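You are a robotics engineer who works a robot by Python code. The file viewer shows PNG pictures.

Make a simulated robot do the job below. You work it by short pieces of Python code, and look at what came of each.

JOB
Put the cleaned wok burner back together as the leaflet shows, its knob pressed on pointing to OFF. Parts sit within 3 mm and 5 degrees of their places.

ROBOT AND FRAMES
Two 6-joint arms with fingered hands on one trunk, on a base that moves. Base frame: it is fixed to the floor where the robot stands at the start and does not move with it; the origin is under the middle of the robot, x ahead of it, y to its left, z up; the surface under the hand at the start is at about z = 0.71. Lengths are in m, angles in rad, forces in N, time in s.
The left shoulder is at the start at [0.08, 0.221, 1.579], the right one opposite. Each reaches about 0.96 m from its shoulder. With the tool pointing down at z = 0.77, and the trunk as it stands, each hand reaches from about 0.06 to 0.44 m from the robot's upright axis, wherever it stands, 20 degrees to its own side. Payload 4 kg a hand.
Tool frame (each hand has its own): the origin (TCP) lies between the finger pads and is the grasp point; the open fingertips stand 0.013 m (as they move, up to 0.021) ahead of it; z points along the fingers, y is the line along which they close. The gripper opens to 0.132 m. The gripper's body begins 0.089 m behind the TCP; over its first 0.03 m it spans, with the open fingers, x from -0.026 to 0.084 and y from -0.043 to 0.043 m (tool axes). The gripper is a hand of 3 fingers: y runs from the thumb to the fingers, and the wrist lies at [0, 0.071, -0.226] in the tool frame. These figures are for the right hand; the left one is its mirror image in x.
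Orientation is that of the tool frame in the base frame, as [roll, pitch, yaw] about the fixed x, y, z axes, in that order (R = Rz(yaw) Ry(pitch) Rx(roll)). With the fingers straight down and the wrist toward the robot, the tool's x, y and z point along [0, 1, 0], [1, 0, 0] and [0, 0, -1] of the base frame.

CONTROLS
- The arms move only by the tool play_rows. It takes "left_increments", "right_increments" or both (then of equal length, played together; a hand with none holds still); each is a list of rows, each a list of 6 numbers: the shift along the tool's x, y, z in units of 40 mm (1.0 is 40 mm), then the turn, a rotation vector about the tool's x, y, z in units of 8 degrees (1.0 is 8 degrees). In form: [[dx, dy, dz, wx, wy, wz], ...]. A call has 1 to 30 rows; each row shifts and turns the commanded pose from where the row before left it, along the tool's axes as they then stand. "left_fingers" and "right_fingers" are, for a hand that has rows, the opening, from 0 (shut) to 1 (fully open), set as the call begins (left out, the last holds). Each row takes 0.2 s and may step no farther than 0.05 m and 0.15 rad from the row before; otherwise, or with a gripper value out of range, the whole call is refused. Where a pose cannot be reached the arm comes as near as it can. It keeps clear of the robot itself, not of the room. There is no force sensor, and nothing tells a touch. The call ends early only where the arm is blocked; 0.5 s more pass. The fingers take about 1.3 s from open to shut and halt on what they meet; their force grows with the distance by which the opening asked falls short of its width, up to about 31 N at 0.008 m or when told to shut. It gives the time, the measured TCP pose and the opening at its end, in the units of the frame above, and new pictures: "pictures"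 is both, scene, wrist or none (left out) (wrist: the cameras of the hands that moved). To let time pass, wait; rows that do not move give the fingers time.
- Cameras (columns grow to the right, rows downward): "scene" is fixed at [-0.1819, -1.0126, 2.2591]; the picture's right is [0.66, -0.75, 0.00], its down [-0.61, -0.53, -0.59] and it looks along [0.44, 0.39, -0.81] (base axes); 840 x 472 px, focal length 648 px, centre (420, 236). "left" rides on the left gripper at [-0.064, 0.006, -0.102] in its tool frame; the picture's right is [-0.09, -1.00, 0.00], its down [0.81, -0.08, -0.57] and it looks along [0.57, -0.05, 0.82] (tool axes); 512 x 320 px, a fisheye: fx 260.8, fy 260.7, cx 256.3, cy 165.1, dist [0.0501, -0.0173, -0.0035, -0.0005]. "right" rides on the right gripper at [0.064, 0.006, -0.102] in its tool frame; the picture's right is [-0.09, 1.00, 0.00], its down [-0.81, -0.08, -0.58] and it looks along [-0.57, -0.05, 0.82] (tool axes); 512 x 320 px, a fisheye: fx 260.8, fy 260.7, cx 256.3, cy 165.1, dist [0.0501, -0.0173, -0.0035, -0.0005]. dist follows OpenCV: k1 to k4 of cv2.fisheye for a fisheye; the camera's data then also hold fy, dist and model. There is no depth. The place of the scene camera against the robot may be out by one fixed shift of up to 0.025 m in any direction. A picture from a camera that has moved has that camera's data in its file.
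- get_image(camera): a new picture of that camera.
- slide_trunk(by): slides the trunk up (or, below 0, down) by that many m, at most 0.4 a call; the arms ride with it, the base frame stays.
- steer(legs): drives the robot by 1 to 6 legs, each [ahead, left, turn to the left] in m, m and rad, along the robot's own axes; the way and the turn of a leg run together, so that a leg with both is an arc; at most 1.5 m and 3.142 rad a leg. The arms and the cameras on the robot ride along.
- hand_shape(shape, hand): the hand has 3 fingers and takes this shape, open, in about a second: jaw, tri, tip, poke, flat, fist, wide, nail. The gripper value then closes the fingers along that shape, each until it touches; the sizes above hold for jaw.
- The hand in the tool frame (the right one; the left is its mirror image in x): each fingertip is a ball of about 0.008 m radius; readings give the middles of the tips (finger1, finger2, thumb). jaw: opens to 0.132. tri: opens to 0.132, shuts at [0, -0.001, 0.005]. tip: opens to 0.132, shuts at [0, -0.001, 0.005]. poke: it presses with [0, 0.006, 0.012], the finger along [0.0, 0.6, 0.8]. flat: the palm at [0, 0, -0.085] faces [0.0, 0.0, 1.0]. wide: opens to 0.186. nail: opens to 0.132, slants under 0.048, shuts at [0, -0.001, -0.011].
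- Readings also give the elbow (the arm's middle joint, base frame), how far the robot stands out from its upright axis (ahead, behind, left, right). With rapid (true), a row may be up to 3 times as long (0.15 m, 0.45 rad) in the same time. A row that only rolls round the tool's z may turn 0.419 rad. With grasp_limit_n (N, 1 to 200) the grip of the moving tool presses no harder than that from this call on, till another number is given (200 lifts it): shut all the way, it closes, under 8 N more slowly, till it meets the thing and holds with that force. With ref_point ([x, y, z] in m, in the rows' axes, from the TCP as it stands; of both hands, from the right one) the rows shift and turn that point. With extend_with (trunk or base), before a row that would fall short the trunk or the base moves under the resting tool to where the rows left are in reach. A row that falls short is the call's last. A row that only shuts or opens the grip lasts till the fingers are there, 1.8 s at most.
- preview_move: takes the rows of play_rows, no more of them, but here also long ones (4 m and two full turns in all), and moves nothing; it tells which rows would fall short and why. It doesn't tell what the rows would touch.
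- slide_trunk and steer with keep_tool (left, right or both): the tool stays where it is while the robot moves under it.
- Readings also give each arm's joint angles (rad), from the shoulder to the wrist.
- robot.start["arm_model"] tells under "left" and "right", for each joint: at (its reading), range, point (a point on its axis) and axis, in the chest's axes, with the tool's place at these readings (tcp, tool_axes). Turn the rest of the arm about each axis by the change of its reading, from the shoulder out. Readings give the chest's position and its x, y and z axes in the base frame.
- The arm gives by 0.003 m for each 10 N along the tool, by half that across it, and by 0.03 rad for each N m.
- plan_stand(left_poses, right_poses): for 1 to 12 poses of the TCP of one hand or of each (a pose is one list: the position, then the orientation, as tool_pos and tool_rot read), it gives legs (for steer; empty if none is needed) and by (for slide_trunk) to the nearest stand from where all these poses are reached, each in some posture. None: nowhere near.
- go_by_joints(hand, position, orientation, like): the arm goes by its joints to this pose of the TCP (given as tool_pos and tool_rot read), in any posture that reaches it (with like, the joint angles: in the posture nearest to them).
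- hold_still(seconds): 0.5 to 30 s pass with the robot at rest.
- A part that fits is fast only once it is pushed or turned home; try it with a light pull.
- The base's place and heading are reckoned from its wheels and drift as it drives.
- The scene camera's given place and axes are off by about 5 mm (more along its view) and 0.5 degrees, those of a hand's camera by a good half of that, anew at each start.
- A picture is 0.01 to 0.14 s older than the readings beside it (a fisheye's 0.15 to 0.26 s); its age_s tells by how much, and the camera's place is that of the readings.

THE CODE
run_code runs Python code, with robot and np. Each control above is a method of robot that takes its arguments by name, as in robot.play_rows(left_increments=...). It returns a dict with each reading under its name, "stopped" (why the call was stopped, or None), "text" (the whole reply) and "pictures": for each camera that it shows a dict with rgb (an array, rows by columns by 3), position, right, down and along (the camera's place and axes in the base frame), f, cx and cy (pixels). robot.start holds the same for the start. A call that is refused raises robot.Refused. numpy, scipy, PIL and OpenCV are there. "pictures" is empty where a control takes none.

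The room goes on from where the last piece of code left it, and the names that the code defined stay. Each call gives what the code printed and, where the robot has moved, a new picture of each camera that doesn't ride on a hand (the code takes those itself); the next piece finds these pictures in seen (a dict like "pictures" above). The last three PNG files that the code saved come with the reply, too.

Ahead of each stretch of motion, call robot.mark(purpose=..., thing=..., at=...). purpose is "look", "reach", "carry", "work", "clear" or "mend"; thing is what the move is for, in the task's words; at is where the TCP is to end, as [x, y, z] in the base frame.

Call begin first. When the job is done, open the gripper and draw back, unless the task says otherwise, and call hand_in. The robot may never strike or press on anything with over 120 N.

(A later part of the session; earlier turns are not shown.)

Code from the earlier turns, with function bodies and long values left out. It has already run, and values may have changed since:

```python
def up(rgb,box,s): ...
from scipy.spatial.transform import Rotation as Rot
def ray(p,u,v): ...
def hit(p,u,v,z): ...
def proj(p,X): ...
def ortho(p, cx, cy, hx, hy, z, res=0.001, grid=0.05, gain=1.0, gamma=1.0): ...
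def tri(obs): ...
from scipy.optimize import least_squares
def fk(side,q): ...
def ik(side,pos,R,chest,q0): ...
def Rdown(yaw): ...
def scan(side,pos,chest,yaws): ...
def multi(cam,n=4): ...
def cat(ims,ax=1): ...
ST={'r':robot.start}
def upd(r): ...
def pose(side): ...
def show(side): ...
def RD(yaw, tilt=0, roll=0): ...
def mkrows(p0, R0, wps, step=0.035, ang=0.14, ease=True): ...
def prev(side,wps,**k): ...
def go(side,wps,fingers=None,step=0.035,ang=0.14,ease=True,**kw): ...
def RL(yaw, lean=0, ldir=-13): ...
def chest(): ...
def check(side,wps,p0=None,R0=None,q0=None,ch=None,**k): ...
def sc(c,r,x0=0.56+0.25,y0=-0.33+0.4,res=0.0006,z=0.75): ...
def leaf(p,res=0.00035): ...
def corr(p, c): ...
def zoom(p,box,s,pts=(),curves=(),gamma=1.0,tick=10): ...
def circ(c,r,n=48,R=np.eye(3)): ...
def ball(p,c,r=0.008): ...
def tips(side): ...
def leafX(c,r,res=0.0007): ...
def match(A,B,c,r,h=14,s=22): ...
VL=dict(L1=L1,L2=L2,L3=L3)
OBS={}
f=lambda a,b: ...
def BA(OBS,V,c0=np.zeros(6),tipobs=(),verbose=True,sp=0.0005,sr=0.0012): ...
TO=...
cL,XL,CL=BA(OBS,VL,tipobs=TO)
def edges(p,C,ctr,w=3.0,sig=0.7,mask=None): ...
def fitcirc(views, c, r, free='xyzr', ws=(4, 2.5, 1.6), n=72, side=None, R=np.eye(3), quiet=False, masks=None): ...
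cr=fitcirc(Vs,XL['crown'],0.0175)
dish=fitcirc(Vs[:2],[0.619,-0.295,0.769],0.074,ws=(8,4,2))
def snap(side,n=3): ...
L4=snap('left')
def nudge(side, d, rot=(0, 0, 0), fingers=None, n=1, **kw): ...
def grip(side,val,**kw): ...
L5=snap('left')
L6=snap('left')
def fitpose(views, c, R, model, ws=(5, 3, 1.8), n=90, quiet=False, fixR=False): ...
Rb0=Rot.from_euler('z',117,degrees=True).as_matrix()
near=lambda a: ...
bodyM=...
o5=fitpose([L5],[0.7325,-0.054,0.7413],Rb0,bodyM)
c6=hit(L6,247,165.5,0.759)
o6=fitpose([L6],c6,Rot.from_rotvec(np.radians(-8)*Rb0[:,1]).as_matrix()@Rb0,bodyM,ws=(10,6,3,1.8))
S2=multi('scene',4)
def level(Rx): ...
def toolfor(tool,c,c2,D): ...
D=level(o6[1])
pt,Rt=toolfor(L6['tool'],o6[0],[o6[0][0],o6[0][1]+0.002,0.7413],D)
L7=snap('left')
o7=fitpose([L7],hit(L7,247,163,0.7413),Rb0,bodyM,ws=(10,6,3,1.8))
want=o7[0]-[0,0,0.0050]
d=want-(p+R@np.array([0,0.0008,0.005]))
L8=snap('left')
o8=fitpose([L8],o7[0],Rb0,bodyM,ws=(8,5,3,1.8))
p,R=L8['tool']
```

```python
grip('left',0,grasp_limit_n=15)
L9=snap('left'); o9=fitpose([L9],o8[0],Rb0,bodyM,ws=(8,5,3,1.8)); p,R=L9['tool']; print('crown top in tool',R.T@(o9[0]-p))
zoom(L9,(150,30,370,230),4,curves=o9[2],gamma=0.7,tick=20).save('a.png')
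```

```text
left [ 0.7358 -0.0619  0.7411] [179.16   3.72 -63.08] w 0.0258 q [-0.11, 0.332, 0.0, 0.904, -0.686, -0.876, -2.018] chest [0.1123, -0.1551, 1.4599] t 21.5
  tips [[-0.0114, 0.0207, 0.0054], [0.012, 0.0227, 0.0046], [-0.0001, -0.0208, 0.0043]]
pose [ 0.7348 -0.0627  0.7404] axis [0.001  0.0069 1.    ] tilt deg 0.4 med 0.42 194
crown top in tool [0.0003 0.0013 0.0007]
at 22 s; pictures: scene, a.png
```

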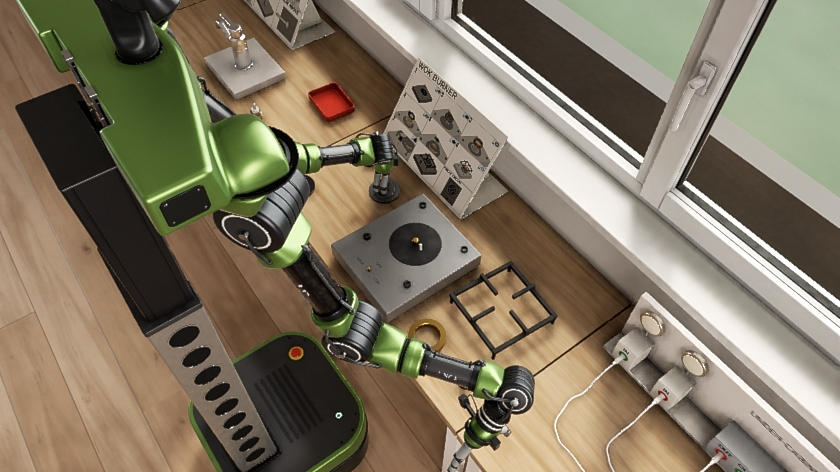

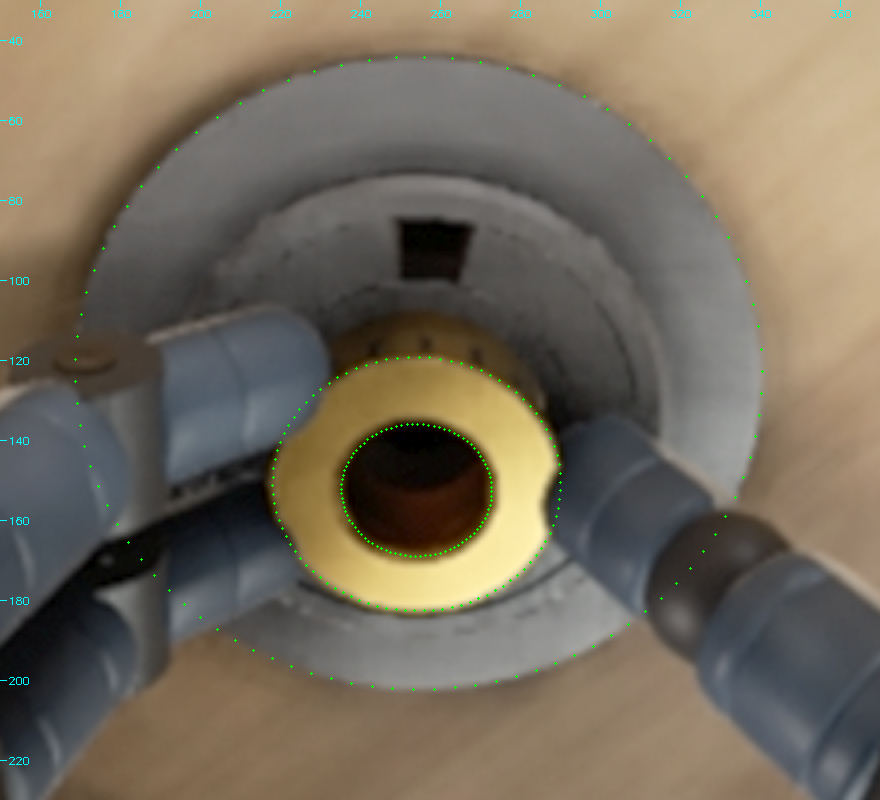

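```python
def hitplane(p,u,v,c,n):
    d=ray(p,u,v); return p['position']+d*((c-p['position'])@n)/(d@n)
def holeang(p,o,px,dz=-0.017):
    H=np.array([level(o[1])@(hitplane(p,u,v,o[0]+o[1][:,2]*dz,o[1][:,2])-o[0]) for u,v in px])
    a=np.degrees(np.arctan2(H[:,1],H[:,0])); print('hole r',np.hypot(H[:,0],H[:,1]),'ang',a.round(1),a.mean()); return a.mean()
ha=holeang(L9,o9,[(249,84.3),(268.5,86),(265,100.3),(250,99.7)])
JET=np.array([0.618,-0.2918]); HD=-12.6
D=Rot.from_euler('z',(HD-90)-ha,degrees=True).as_matrix()@level(o9[1])
ph,Rh=toolfor(L9['tool'],o9[0],[*JET,0.833],D); print(ph,np.degrees(Rot.from_matrix(Rh).as_euler('xyz')))
p,R=pose('left'); rz=lambda a:Rot.from_euler('z',a,degrees=True).as_matrix()
wp=[(p+[0,0,0.03],R),(np.array([0.72,-0.09,0.815]),rz(25)@R),(np.array([0.675,-0.21,0.83]),rz(90)@R),(ph,Rh)]
check('left',wp+[(ph-[0,0,0.034],Rh)],step=0.03); prev('left',wp+[(ph-[0,0,0.034],Rh)],step=0.03);
zoom(L9,(235,72,285,112),16,gamma=0.6,tick=5).save('a.png')
```

```text
hole r [0.0285 0.0285 0.021  0.0207] ang [127.1 108.1 107.5 127.8] 117.61807434478052
[ 0.6167 -0.2917  0.8337] [179.396    4.0489  76.715 ]
21 0.92 0.97 0.86 0.73 0.61 0.52 0.43 0.34 0.27 0.20 0.15 0.11 0.08 0.05 0.03 0.01 0.01 0.01 0.03 0.12 0.20 | q [-0.42  0.66  0.    0.52  0.32 -1.8   0.36]
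21 rows: left hand would fall short: row 16, 18 (row 16: joint 5 at its end (1 is at the shoulder); short by 0.009 m and 0.07 rad; another posture of the arm reaches the last pose; with extend_with the robot looks for a place from which the rows are in reach)
left fingertips at the last pose, as now bent (base frame): [[0.634, -0.309, 0.796], [0.64, -0.286, 0.794], [0.596, -0.288, 0.796]]
at 22 s; pictures: scene, a.png
```

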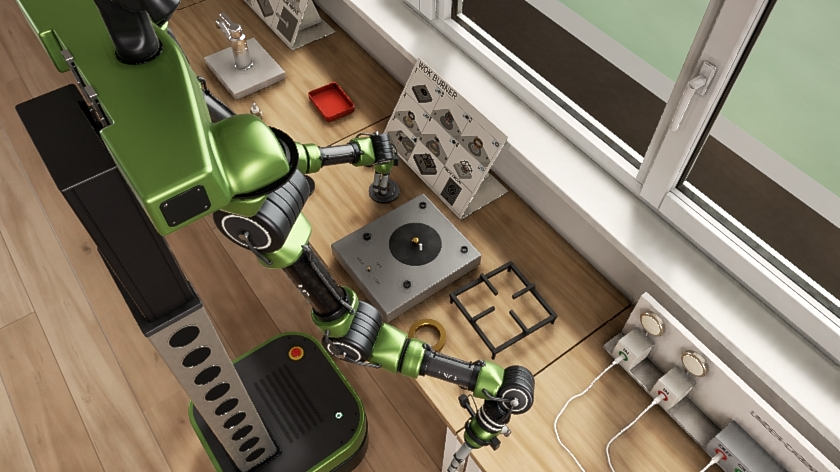

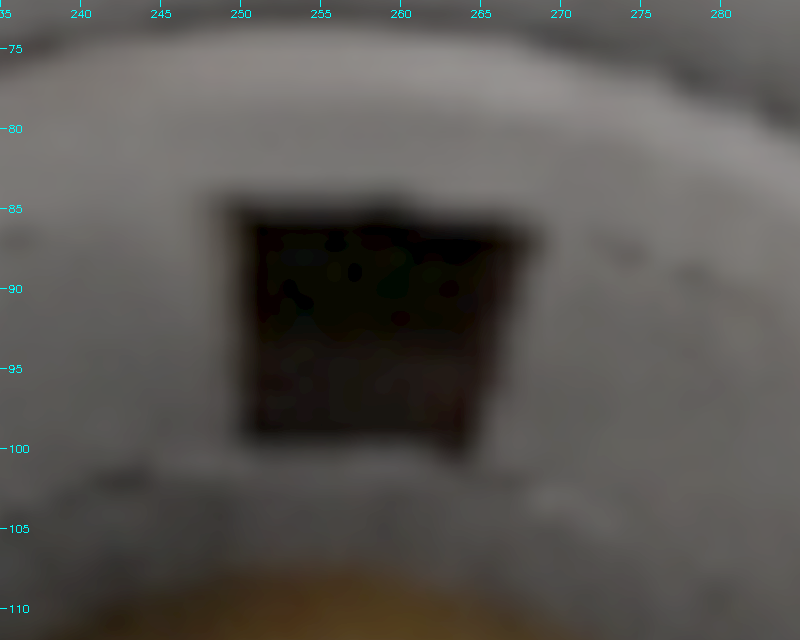

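```python
ph2=ph-[0,0,0.002]
wp=[(p+[0,0,0.03],R),(np.array([0.725,-0.09,0.812]),rz(25)@R),(np.array([0.69,-0.21,0.825]),rz(90)@R),(np.array([0.645,-0.275,0.831]),rz(128)@R),(ph2,Rh)]
check('left',wp+[(ph-[0,0,0.034],Rh)],step=0.03); prev('left',wp,step=0.03);
```

```text
21 0.92 0.97 0.87 0.74 0.63 0.54 0.45 0.38 0.31 0.26 0.21 0.19 0.19 0.16 0.13 0.10 0.09 0.07 0.05 0.12 0.20 | q [-0.42  0.66  0.    0.52  0.32 -1.8   0.36]
20 rows: every row is in reach
left fingertips at the last pose, as now bent (base frame): [[0.634, -0.309, 0.828], [0.64, -0.286, 0.827], [0.596, -0.287, 0.828]]
at 22 s; pictures: scene
```

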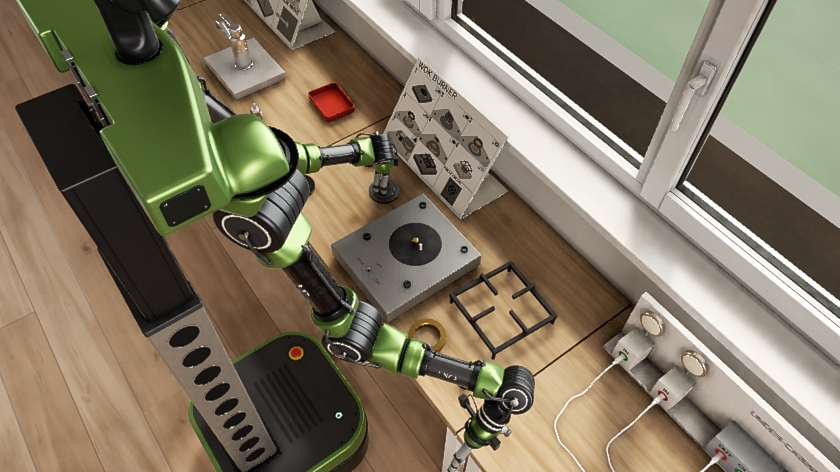

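```python
wp=[(p+[0,0,0.03],R),(np.array([0.725,-0.09,0.812]),rz(25)@R),(np.array([0.695,-0.21,0.826]),rz(90)@R),(np.array([0.662,-0.268,0.832]),rz(128)@R)]
check('left',wp,step=0.03)
rows=mkrows(*pose('left'),wp,step=0.03); t=robot.preview_move(left_increments=rows)['text']; print(t)
if 'every row is in reach' in t:
    robot.mark(purpose='carry',thing='burner body',at=[0.617,-0.292,0.80])
    go('left',wp,step=0.03)
    L10=snap('left'); D=L10['tool'][1]@L9['tool'][1].T
    o10=fitpose([L10],L10['tool'][0]+D@(o9[0]-L9['tool'][0]),D@o9[1],bodyM,ws=(8,5,3,1.8)); p,R=L10['tool']; print('crown top in tool',R.T@(o10[0]-p),ST['r']['left_fingertips'])
    zoom(L10,(0,0,512,320),2.6,curves=o10[2]+[circ(dish[:3],dish[3])],pts=[[*JET,0.7895],[0.6125,-0.3159,0.7945]],gamma=0.7,tick=20).save('a.png')
```

```text
18 0.92 0.97 0.86 0.73 0.62 0.53 0.44 0.37 0.30 0.25 0.22 0.21 0.22 0.23 0.18 0.19 0.16 0.15 | q [-0.37  0.78  0.    0.41  0.15 -1.86  0.12]
every row is in reach
left fingertips at the last pose, as now bent (base frame): [[0.675, -0.288, 0.828], [0.686, -0.267, 0.827], [0.642, -0.259, 0.828]]
left [ 0.6608 -0.2678  0.8314] [179.28   3.67  64.63] w 0.0267 q [-0.372, 0.726, 0.0, 0.52, 0.152, -1.913, 0.124] chest [0.1125, -0.1559, 1.46] t 25.7
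  err mm [-1.2  0.2 -0.6] deg [ 0.1   0.08 -0.3 ]
pose [ 0.6635 -0.2667  0.8302] axis [0.0171 0.0034 0.9998] tilt deg 1.0 med 0.39 193
crown top in tool [0.0022 0.002  0.0011] [[-0.0114, 0.0207, 0.0054], [0.012, 0.0227, 0.0046], [-0.0001, -0.0208, 0.0043]]
at 26 s; pictures: scene, a.png
```

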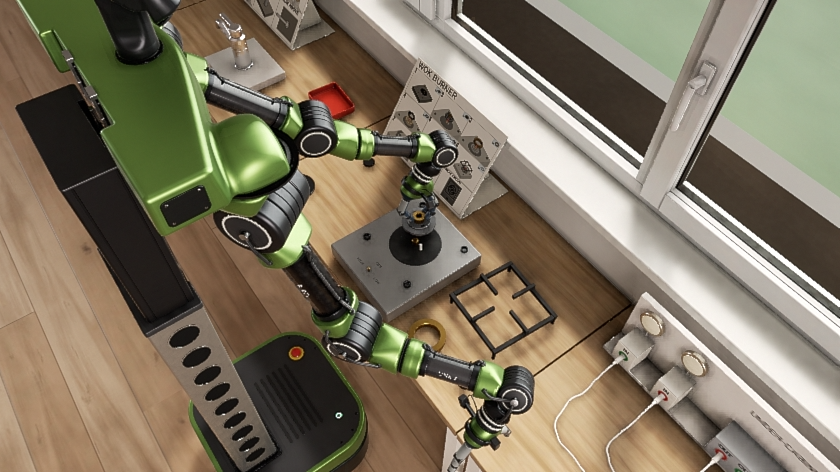

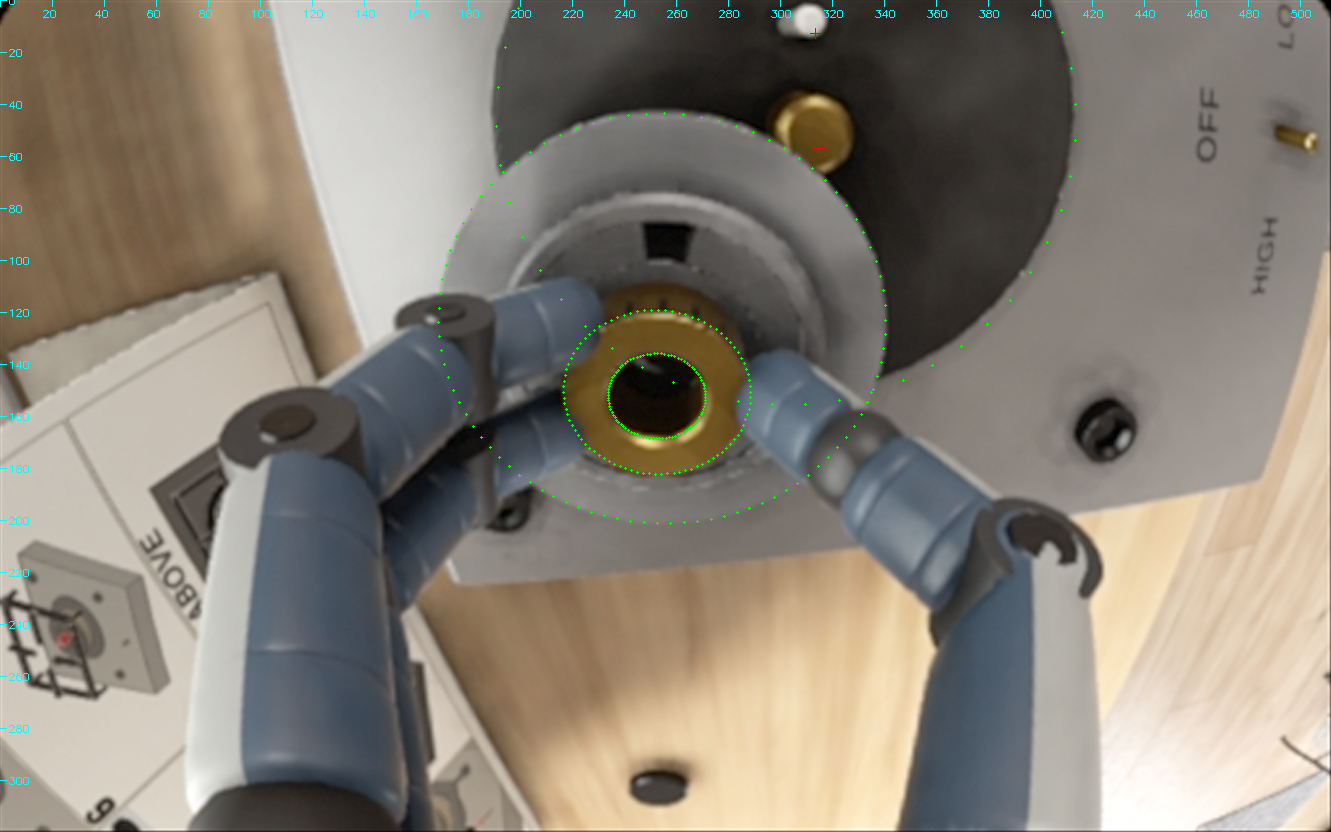

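```python
r=robot.get_image(camera='left'); print(r.keys()); print(r.get('left_tool_pos'),ST['r']['left_tool_pos'],r['pictures']['left']['position'],L10['raw']['position'])
cat([zoom(L10,(290,0,340,72),12,gamma=0.7,tick=5),zoom(L10,(480,40,512,70),12,gamma=0.7,tick=5)]).save('a.png')
cat([zoom(L10,(238,76,278,106),14,gamma=0.6,tick=5),zoom(L10,(405,145,445,185),14,gamma=0.6,tick=5)]).save('b.png')
```

```text
dict_keys(['stopped', 'text', 'taken', 'pictures'])
None [0.6608, -0.2678, 0.8314] [ 0.641  -0.3207  0.9364] [ 0.641  -0.3207  0.9364]
at 26 s; pictures: a.png, b.png
```

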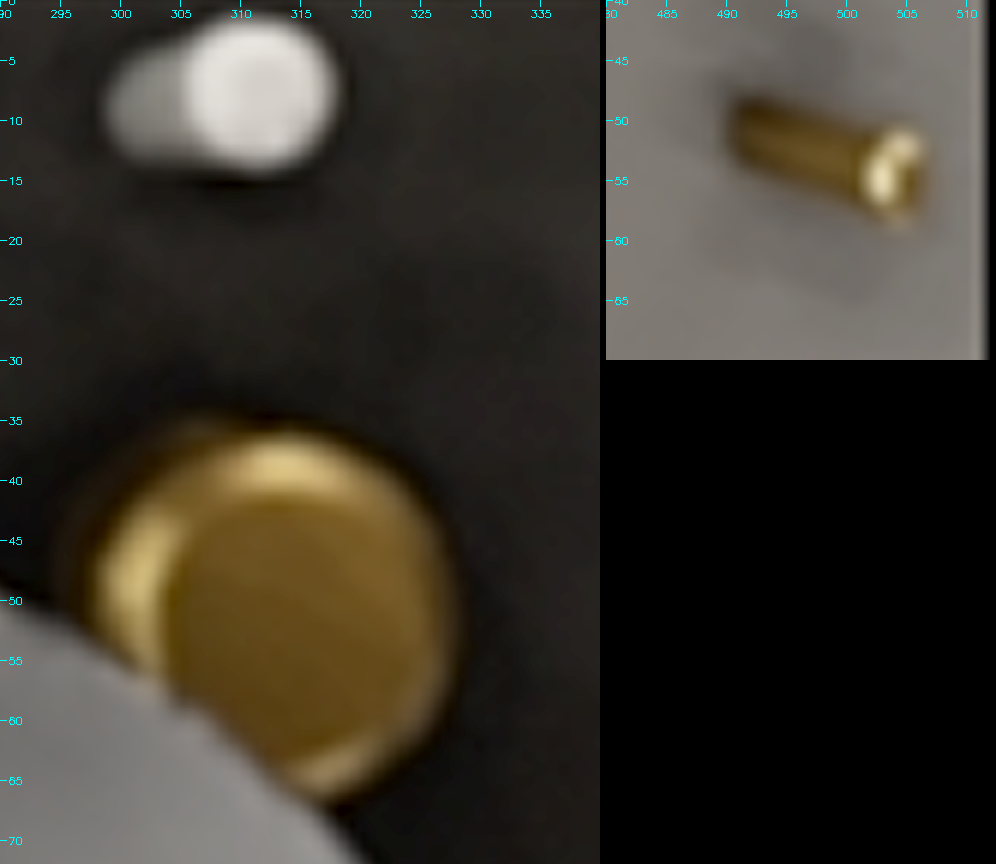

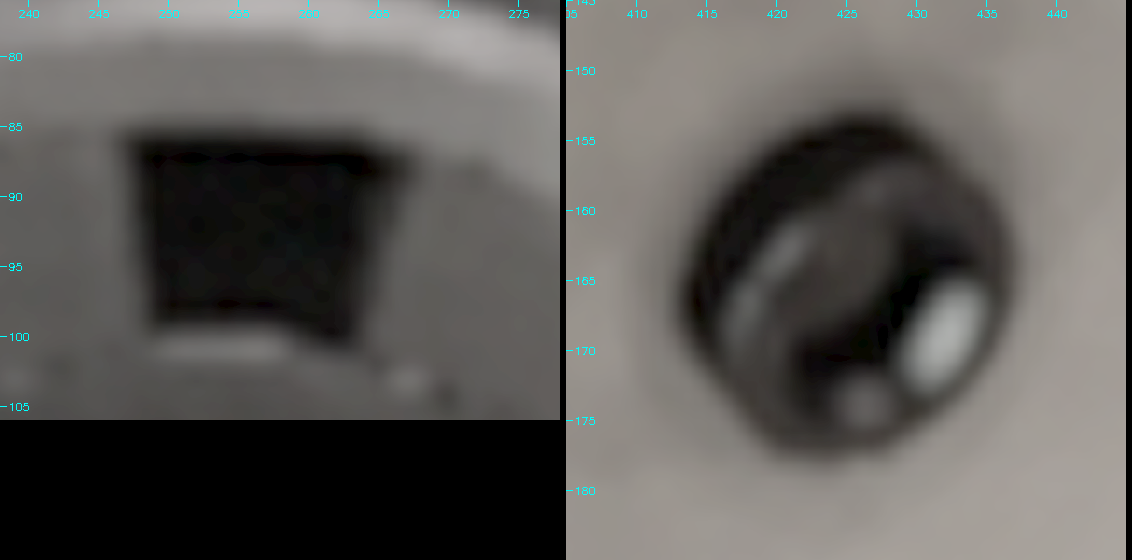

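```python
offs=[];rots=[]
for q in (L4,L5,L6,L7,L8,L9,L10):
    p,R=q['tool']; w=q['raw']; offs.append(R.T@(w['position']-p)); rots.append(R.T@np.stack([w['right'],w['down'],w['along']],1)); print(offs[-1],np.degrees(Rot.from_matrix(rots[-1]).as_euler('xyz')).round(2))
VL['L10']=L10['raw']
OBS['jet']=[('L1',379.3,38.5),('L10',314.5,52)]
OBS['ign']=[('L1',388.3,9.7),('L10',311.5,7.7)]
OBS['ignb']=[('L1',376.3,8.2),('L10',304,8.8)]
OBS['spin']=[('L1',494.5,77.3),('L10',504.5,54.7)]
OBS['spinb']=[('L1',486.8,73.5),('L10',491.8,50.7)]
OBS['sockFL'].append(('L10',426.3,166.8))
OBS['hobRL'].append(('L10',456/2.6,584/2.6))
OBS['hobFL']=[('L1',*f(1149,433)),('L10',1261/2.6,479/2.6)]
OBS['cap'].append(('L10',659/2.6,790/2.6))
cL2,XL,CL=BA(OBS,VL,tipobs=TO,sp=0.001,sr=0.002,verbose=False)
for k in XL:
    if not k.startswith('lf'): print(k,XL[k],[(n,list((proj(CL[n],XL[k])-[u,v]).round(1))) for n,u,v in OBS[k]])
dish=fitcirc([CL['L1'],CL['L2'],CL['L10']],dish[:3],dish[3],masks=[None,None,lambda a:(a>110)|(a<-10)|(a>300)])
print(CL['L10']['position']-L10['position'])
```

```text
[-0.0655  0.0056 -0.1016] [-34.91  -0.05 -95.33]
[-0.0629  0.0056 -0.1017] [-34.99  -0.04 -95.25]
[-0.065   0.0045 -0.1023] [-35.16   0.08 -95.2 ]
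[-0.0651  0.0059 -0.1021] [-35.07   0.02 -95.32]
[-0.065   0.0065 -0.1013] [-35.2   -0.01 -95.44]
[-0.065   0.0063 -0.1013] [-35.19   0.04 -95.22]
[-0.0629  0.006  -0.1011] [-35.06  -0.14 -95.31]
mount mm [ 0.01  0.08 -0.71] deg [-0.17  0.05  0.12] sd [0.64 0.51 1.02 2.22 2.85 3.07]
crown [ 0.7325 -0.0545  0.7396] [('L1', [-0.5, 0.1]), ('L3', [-0.2, -0.1])]
cap [0.7852 0.0507 0.7233] [('L1', [0.3, 0.2]), ('L2', [0.1, -0.3]), ('L10', [-0.9, 0.0])]
hobRL [ 0.7715 -0.1863  0.7679] [('L1', [-0.5, -0.1]), ('L2', [-0.2, 0.2]), ('L3', [-0.2, -0.3]), ('L10', [0.4, 0.2])]
sockRL [ 0.7341 -0.2188  0.7756] [('L1', [0.0, 0.0]), ('L2', [-0.0, -0.2]), ('L3', [0.1, 0.1])]
sockFL [ 0.5425 -0.175   0.7731] [('L1', [-0.1, 0.4]), ('L3', [0.1, 0.0]), ('L10', [0.1, -0.2])]
jet [ 0.6172 -0.2924  0.7876] [('L1', [0.0, 0.0]), ('L10', [-0.0, -0.0])]
ign [ 0.6127 -0.3169  0.7941] [('L1', [-0.0, 0.1]), ('L10', [-0.0, -0.1])]
ignb [ 0.6128 -0.317   0.7715] [('L1', [0.0, -0.3]), ('L10', [0.0, 0.2])]
spin [ 0.4624 -0.2581  0.7811] [('L1', [0.1, 0.0]), ('L10', [-0.1, -0.0])]
spinb [ 0.4618 -0.2577  0.7659] [('L1', [-0.6, -0.4]), ('L10', [0.5, 0.2])]
hobFL [ 0.4563 -0.1139  0.7641] [('L1', [0.6, 0.2]), ('L10', [-0.5, -0.1])]
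circle [ 0.6179 -0.2928  0.7701  0.0742] n [46, 18, 23] med 0.18
[-0.0001  0.0017  0.0003]
at 26 s; pictures: none, as the robot has not moved
```

```python
MO=np.mean(offs,0); MR=Rot.from_matrix(np.array(rots)).mean().as_matrix()
def toolof(p,c,MO=MO,MR=MR):
    # tool pose that belongs to a corrected camera
    B=np.stack([p['right'],p['down'],p['along']],1)@Rot.from_rotvec(c[3:6]).as_matrix().T
    pos=p['position']-B@c[:3]; R=B@MR.T; return pos-R@MO,R
def rel(side,tool,wps,fingers=None,step=0.02,ang=0.1,ease=True,**kw):
    rows=mkrows(*tool,wps,step=step,ang=ang,ease=ease); a={side+'_increments':rows}
    if fingers is not None: a[side+'_fingers']=float(fingers)
    p0=pose(side)[0]; r=upd(robot.play_rows(**a,**kw)); show(side); print('  asked',((wps[-1][0]-tool[0])*1e3).round(1),'read',((pose(side)[0]-p0)*1e3).round(1)); return r
cL=cL2
V=CL['L10']; T=toolof(V,cL)
o10=fitpose([V],o10[0],o10[1],bodyM); print(T[1].T@(o10[0]-T[0]))
ha=holeang(V,o10,[(246.8,85.3),(267.3,86.5),(263.5,100.8),(248.5,99.5)])
JET=np.array([0.6177,-0.2927]); IGN=np.array([0.6127,-0.3169,0.7941])
D=rz(-102.2-ha)@level(o10[1])
pt,Rt=toolfor(T,o10[0],[*JET,0.8295],D); print(pt,np.degrees(Rot.from_matrix(Rt).as_euler('xyz')))
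rel('left',T,[(pt,Rt)],step=0.015,ang=0.07)
L11=snap('left',5); T=toolof(L11,cL)
cin=toolof(V,cL)[1].T@(o10[0]-toolof(V,cL)[0]); Rin=toolof(V,cL)[1].T@o10[1]
o11=fitpose([L11],T[0]+T[1]@cin,T[1]@Rin,bodyM); print(T[1].T@(o11[0]-T[0]))
zoom(L11,(0,0,512,320),2.6,curves=o11[2]+[circ(dish[:3],dish[3])],pts=[IGN],gamma=0.7,tick=20).save('a.png')
zoom(L11,(238,76,278,106),20,curves=[circ(IGN,0.0032)],gamma=0.6,tick=5).save('b.png')
```

```text
pose [ 0.6636 -0.265   0.8305] axis [0.0166 0.0034 0.9999] tilt deg 0.97 med 0.4 193
[0.0007 0.0014 0.0006]
hole r [0.0279 0.028  0.0205 0.0206] ang [-103.7 -124.  -124.2 -103.5] -113.8741105568051
[ 0.6161 -0.293   0.8301] [178.3606   3.0694  76.1818]
left [ 0.6158 -0.297   0.831 ] [178.82   2.98  76.38] w 0.0267 q [-0.445, 0.567, 0.0, 0.808, 0.325, -1.969, 0.438] chest [0.1136, -0.1557, 1.4592] t 27.2
  asked [-45.9 -28.   -1. ] read [-45.  -29.2  -0.4]
pose [ 0.6175 -0.2952  0.8305] axis [ 0.0002 -0.0002  1.    ] tilt deg 0.02 med 0.37 189
[0.0006 0.0014 0.0003]
at 27 s; pictures: scene, a.png, b.png
```

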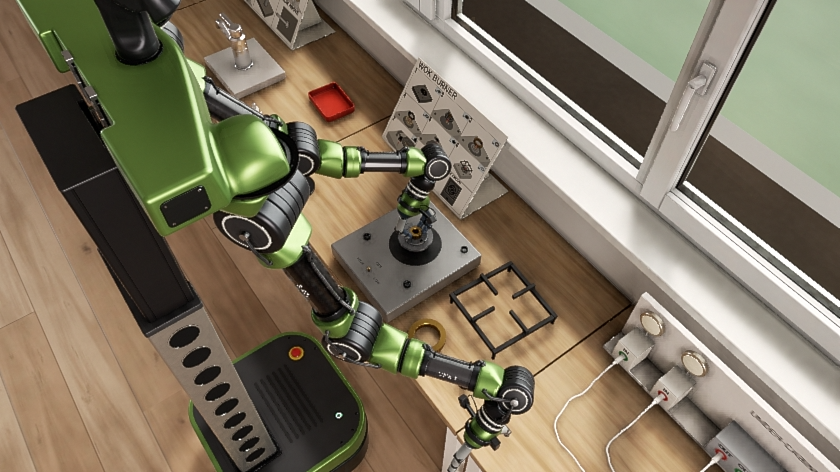

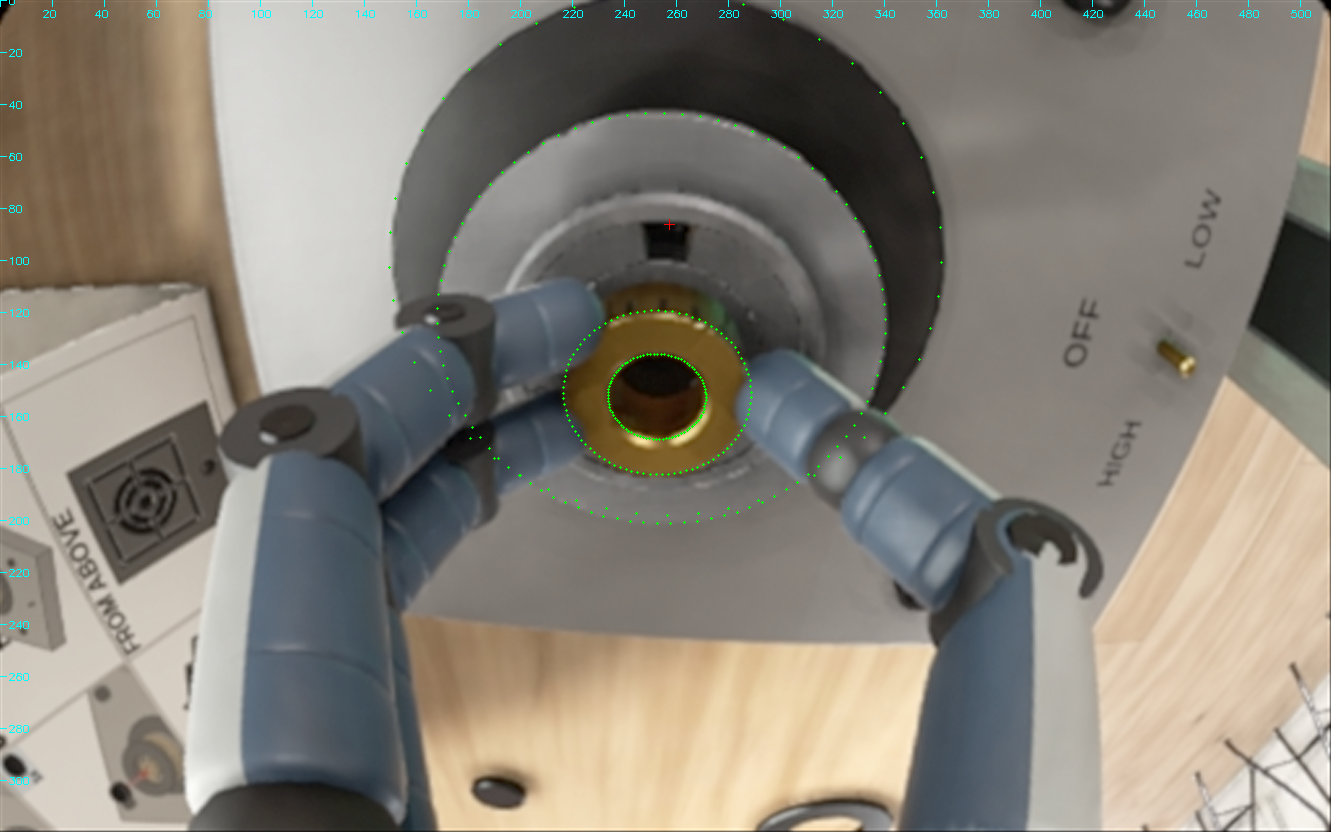

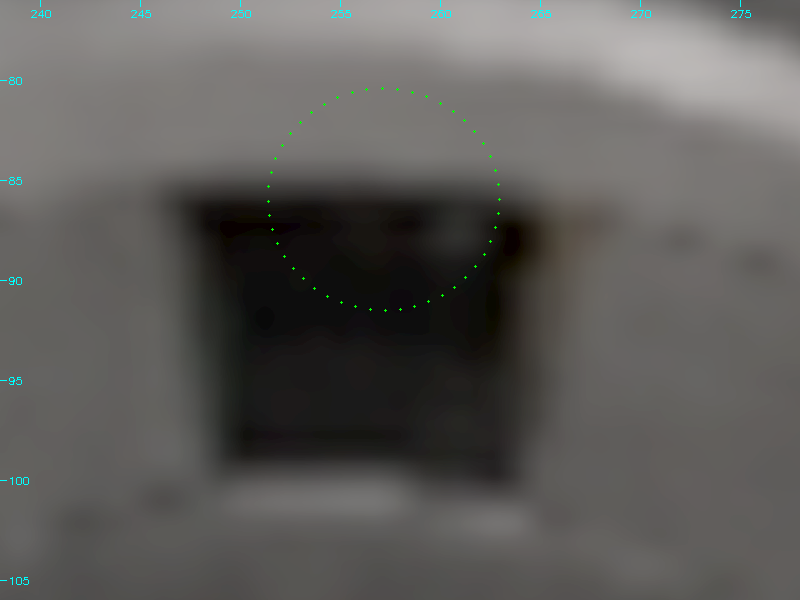

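```python
dm=lambda a:(a>150)|(a<8)
d11=fitcirc([L11],dish[:3],dish[3],free='xyz',masks=[dm],n=144)
d11b=fitcirc([L11],dish[:3],dish[3],free='xy',masks=[dm],n=144)
d10=fitcirc([CL['L10']],dish[:3],dish[3],free='xyz',masks=[lambda a:(a>110)&(a<350)],n=144)
d1=fitcirc([CL['L1']],dish[:3],dish[3],free='xyz',n=144)
print('body-dish mm',(o11[0]-d11[:3])*1e3,(o11[0]-d11b[:3])*1e3)
print('jet-dish',XL['jet']-dish[:3], 'L10',hit(CL['L10'],314.5,52,0.788)-d10[:3],'L1',hit(CL['L1'],379.3,38.5,0.788)-d1[:3])
cat([zoom(L11,(435,120,470,155),14,pts=[XL['spin'],XL['spinb']],gamma=0.7,tick=5),zoom(L10,(190,0,420,160),3,curves=[circ(d10[:3]+L10['position']-CL['L10']['position'],d10[3])],gamma=0.7,tick=20)]).save('a.png')
cat([ortho(q,0.56,-0.28,0.13,0.12,0.768,0.0004,0.05,gamma=0.7) for q in (CL['L10'],L11)]).save('b.png')
```

```text
circle [ 0.617  -0.2934  0.77    0.0742] n [71] med 0.18
circle [ 0.617  -0.2934  0.7701  0.0742] n [71] med 0.19
circle [ 0.6179 -0.2928  0.77    0.0742] n [45] med 0.19
circle [ 0.6178 -0.2927  0.77    0.0742] n [93] med 0.16
body-dish mm [ 0.507  -1.7774 60.4583] [ 0.5026 -1.7844 60.4271]
jet-dish [-0.0008  0.0004  0.0175] L10 [-0.0007  0.0004  0.018 ] L1 [-0.0005  0.0002  0.018 ]
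at 27 s; pictures: a.png, b.png
```

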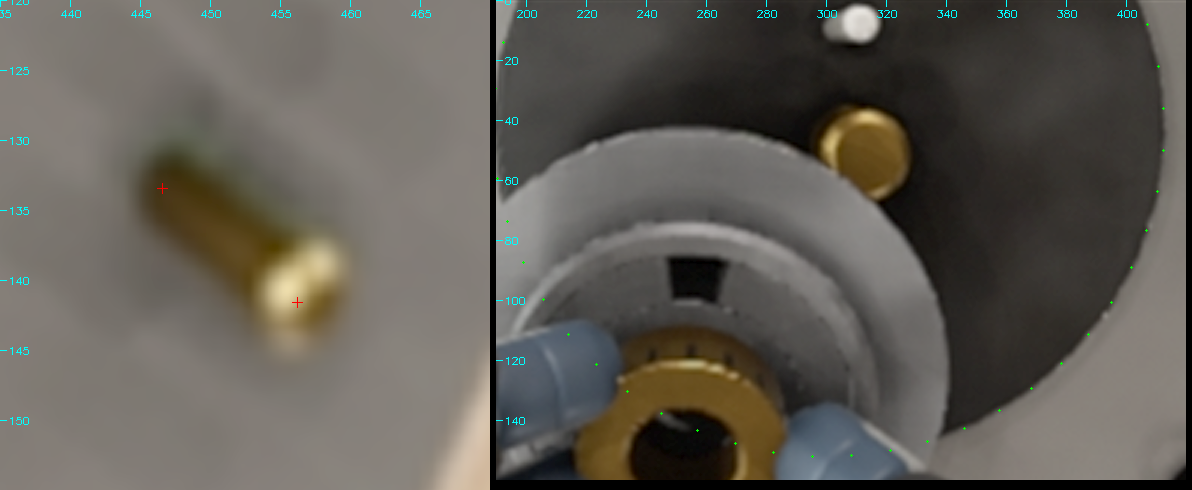

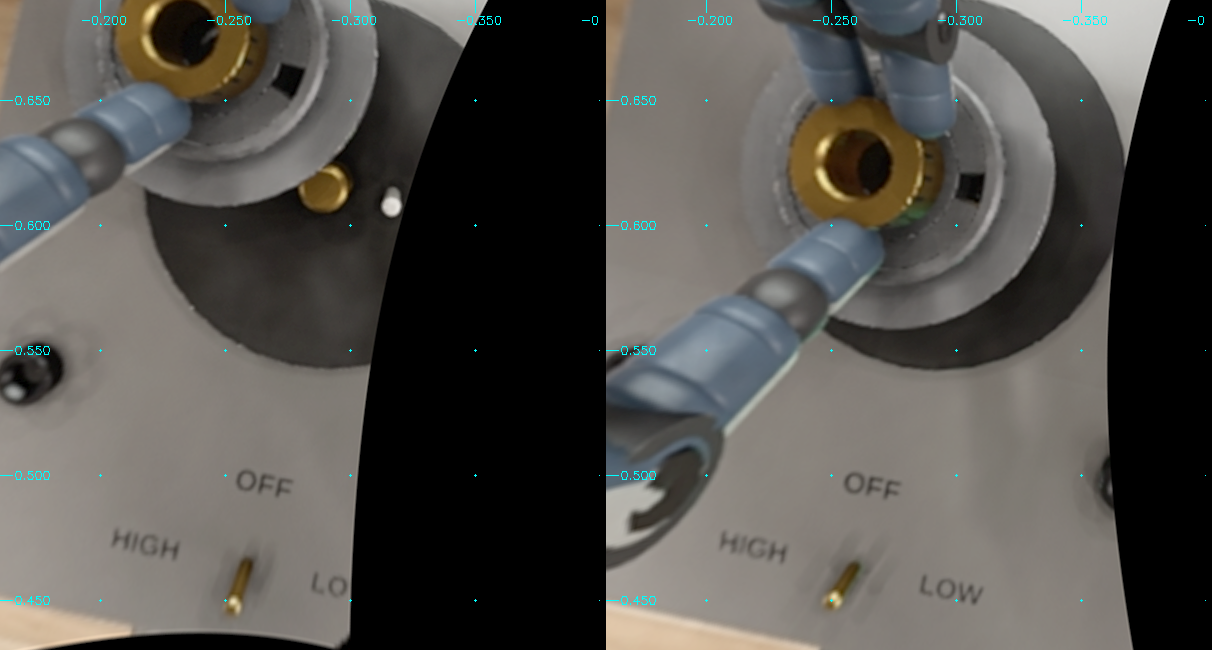

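```python
def bodystate(n=4):
    q=snap('left',n); T=toolof(q,cL)
    o=fitpose([q],T[0]+T[1]@cin,T[1]@Rin,bodyM)
    d=fitcirc([q],dish[:3],dish[3],free='xyz',masks=[dm],n=144)
    print('in tool',T[1].T@(o[0]-T[0]),'body-dish mm',((o[0]-d[:3])*1e3).round(1))
    return q,o,d,T
T=toolof(L11,cL)
rel('left',T,[(T[0]+[-0.0007,0.0018,-0.003],T[1]),(T[0]+[-0.0007,0.0018,-0.0095],T[1])],step=0.003,ease=False)
L12,o12,d12,T=bodystate()
cat([zoom(L12,(140,0,380,220),3,curves=o12[2],gamma=0.7,tick=20),zoom(L12,(238,76,278,106),14,gamma=0.45,tick=5)]).save('a.png')
```

```text
left [ 0.6136 -0.2945  0.8217] [178.82   2.98  76.49] w 0.0264 q [-0.442, 0.574, 0.0, 0.766, 0.319, -1.937, 0.424] chest [0.1138, -0.1556, 1.4591] t 28.8
  asked [-0.7  1.8 -9.5] read [-2.2  2.5 -9.3]
pose [ 0.616  -0.2923  0.8212] axis [-0.0024  0.0038  1.    ] tilt deg 0.26 med 0.38 194
circle [ 0.6175 -0.2927  0.7701  0.0742] n [67] med 0.19
in tool [0.0006 0.0013 0.0003] body-dish mm [-1.5  0.4 51.1]
at 29 s; pictures: scene, a.png
```

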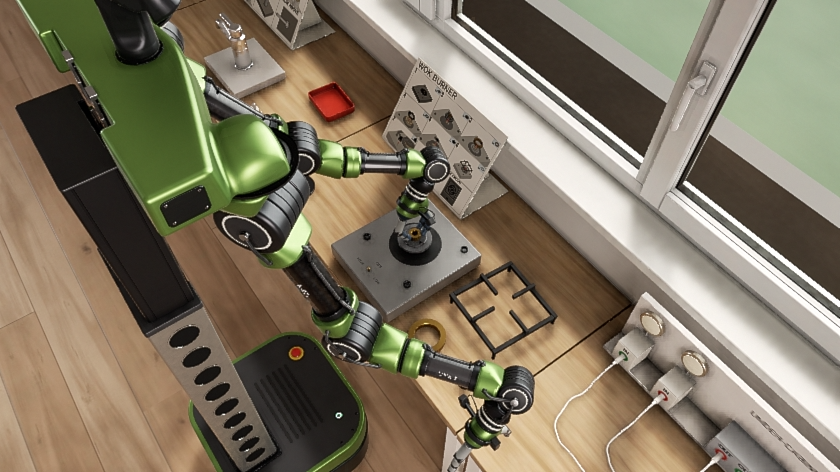

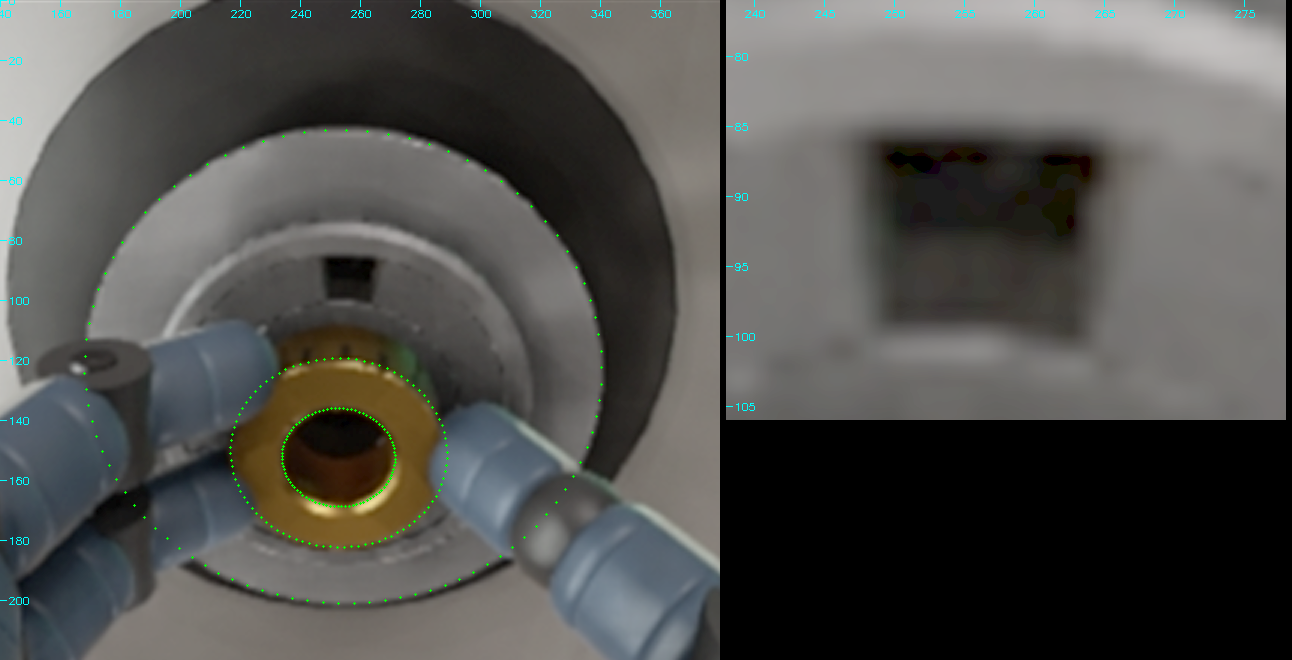

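```python
rel('left',T,[(T[0]+[0.0011,-0.0002,-0.0005],T[1]),(T[0]+[0.0011,-0.0002,-0.006],T[1])],step=0.002,ease=False)
L13,o13,d13,T=bodystate()
cat([zoom(L13,(130,0,380,220),3,curves=o13[2],gamma=0.7,tick=20),zoom(L13,(238,76,278,106),14,gamma=0.45,tick=5)]).save('a.png')
```

```text
left [ 0.6153 -0.2956  0.8157] [178.82   2.98  76.49] w 0.0266 q [-0.44, 0.59, 0.0, 0.721, 0.316, -1.909, 0.414] chest [0.1137, -0.1557, 1.4591] t 29.9
  asked [ 1.1 -0.2 -6. ] read [ 1.7 -1.1 -6. ]
pose [ 0.6171 -0.2928  0.8164] axis [-0.0011  0.0044  1.    ] tilt deg 0.26 med 0.36 194
circle [ 0.6174 -0.2928  0.7699  0.0742] n [66] med 0.19
in tool [0.0005 0.0013 0.0003] body-dish mm [-0.3  0.  46.5]
at 30 s; pictures: scene, a.png
```

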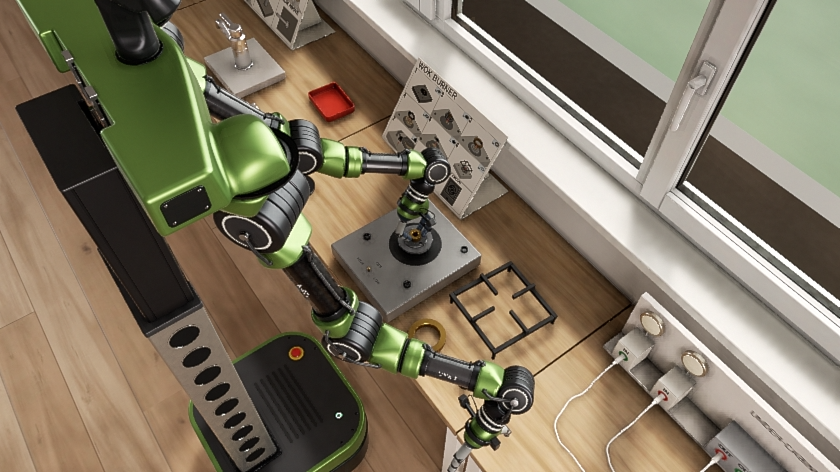

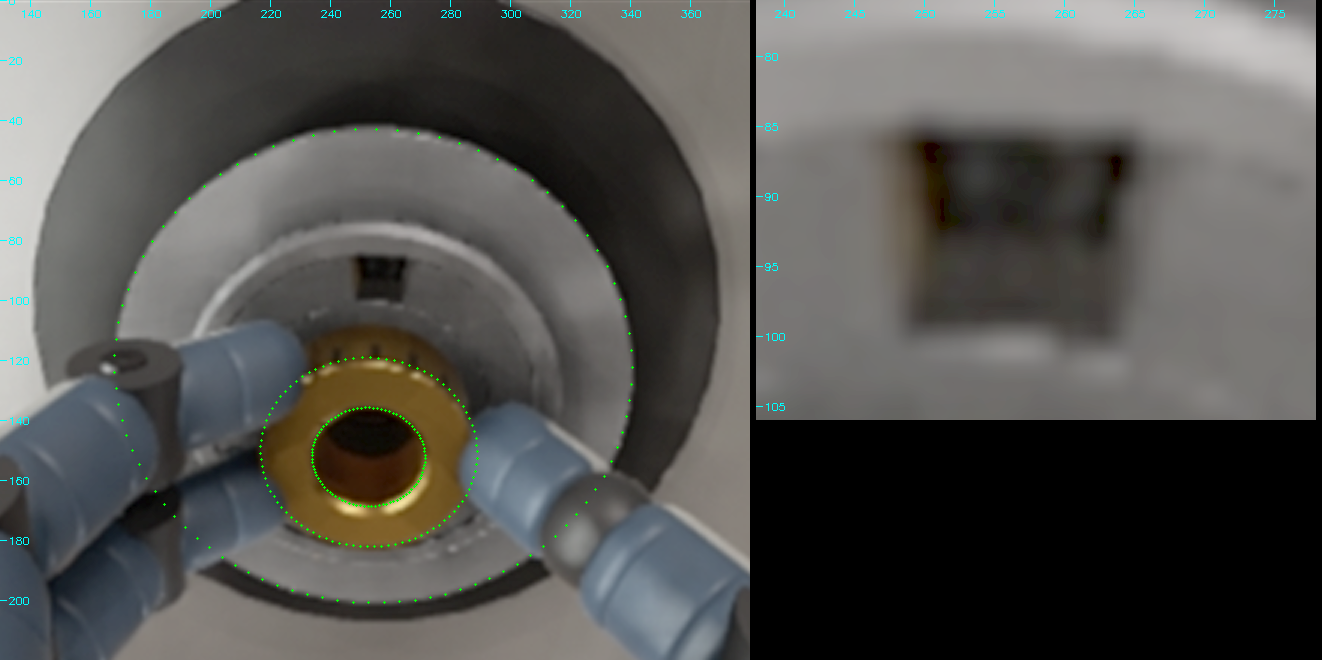

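```python
rel('left',T,[(T[0]+[0.0,0,-0.009],T[1])],step=0.003,ease=False)
L14,o14,d14,T=bodystate()
cat([zoom(L14,(130,0,380,220),3,curves=o14[2],gamma=0.7,tick=20),zoom(L14,(238,76,278,106),14,gamma=0.45,tick=5)]).save('a.png')
```

```text
left [ 0.6166 -0.2945  0.8068] [178.82   2.98  76.49] w 0.0266 q [-0.442, 0.607, 0.0, 0.661, 0.311, -1.869, 0.4] chest [0.1139, -0.1558, 1.4591] t 31.0
  asked [ 0.  0. -9.] read [ 1.3  1.1 -8.9]
pose [ 0.6167 -0.2937  0.8064] axis [-0.0021  0.0077  1.    ] tilt deg 0.46 med 0.38 194
circle [ 0.6171 -0.2935  0.7692  0.0742] n [68] med 0.19
in tool [0.0006 0.0013 0.0002] body-dish mm [-0.4 -0.3 37.2]
at 31 s; pictures: scene, a.png
```

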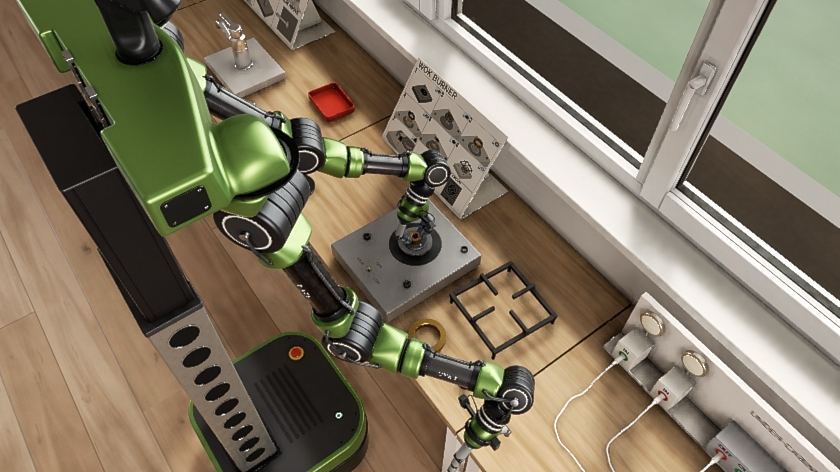

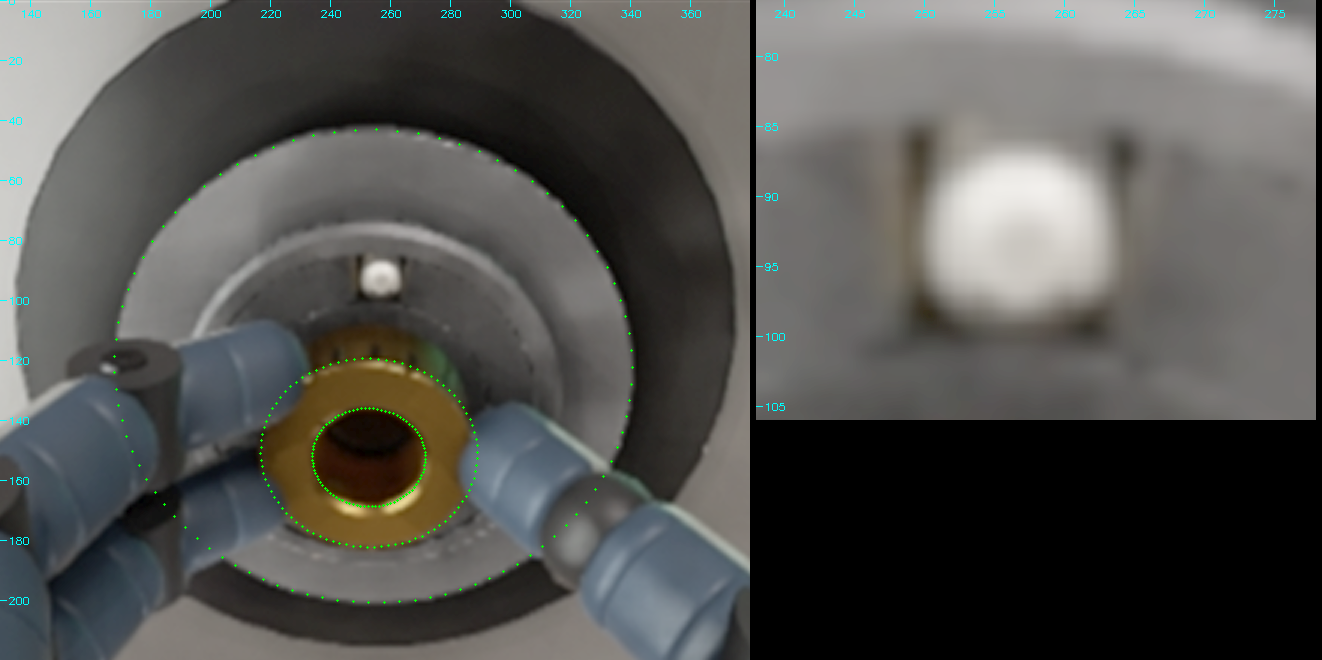

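```python
rel('left',T,[(T[0]+[0.0,0,-0.0105],T[1])],step=0.0035,ease=False)
L15,o15,d15,T=bodystate()
cat([zoom(L15,(110,0,400,240),3,curves=o15[2],gamma=0.7,tick=20),zoom(L15,(238,76,278,116),10,gamma=0.45,tick=5)]).save('a.png')
```

```text
left [ 0.6155 -0.2957  0.7995] [178.82   2.98  76.49] w 0.0268 q [-0.442, 0.641, 0.0, 0.578, 0.307, -1.822, 0.386] chest [0.112, -0.1554, 1.459] t 32.0
  asked [  0.    0.  -10.5] read [-1.1 -1.2 -7.3]
pose [ 0.6177 -0.2941  0.8014] axis [-0.0047 -0.0086  1.    ] tilt deg 0.56 med 0.24 194
circle [ 0.6177 -0.2934  0.7701  0.0742] n [68] med 0.19
in tool [ 0.0008  0.001  -0.0007] body-dish mm [-0.  -0.8 31.3]
at 32 s; pictures: scene, a.png
```

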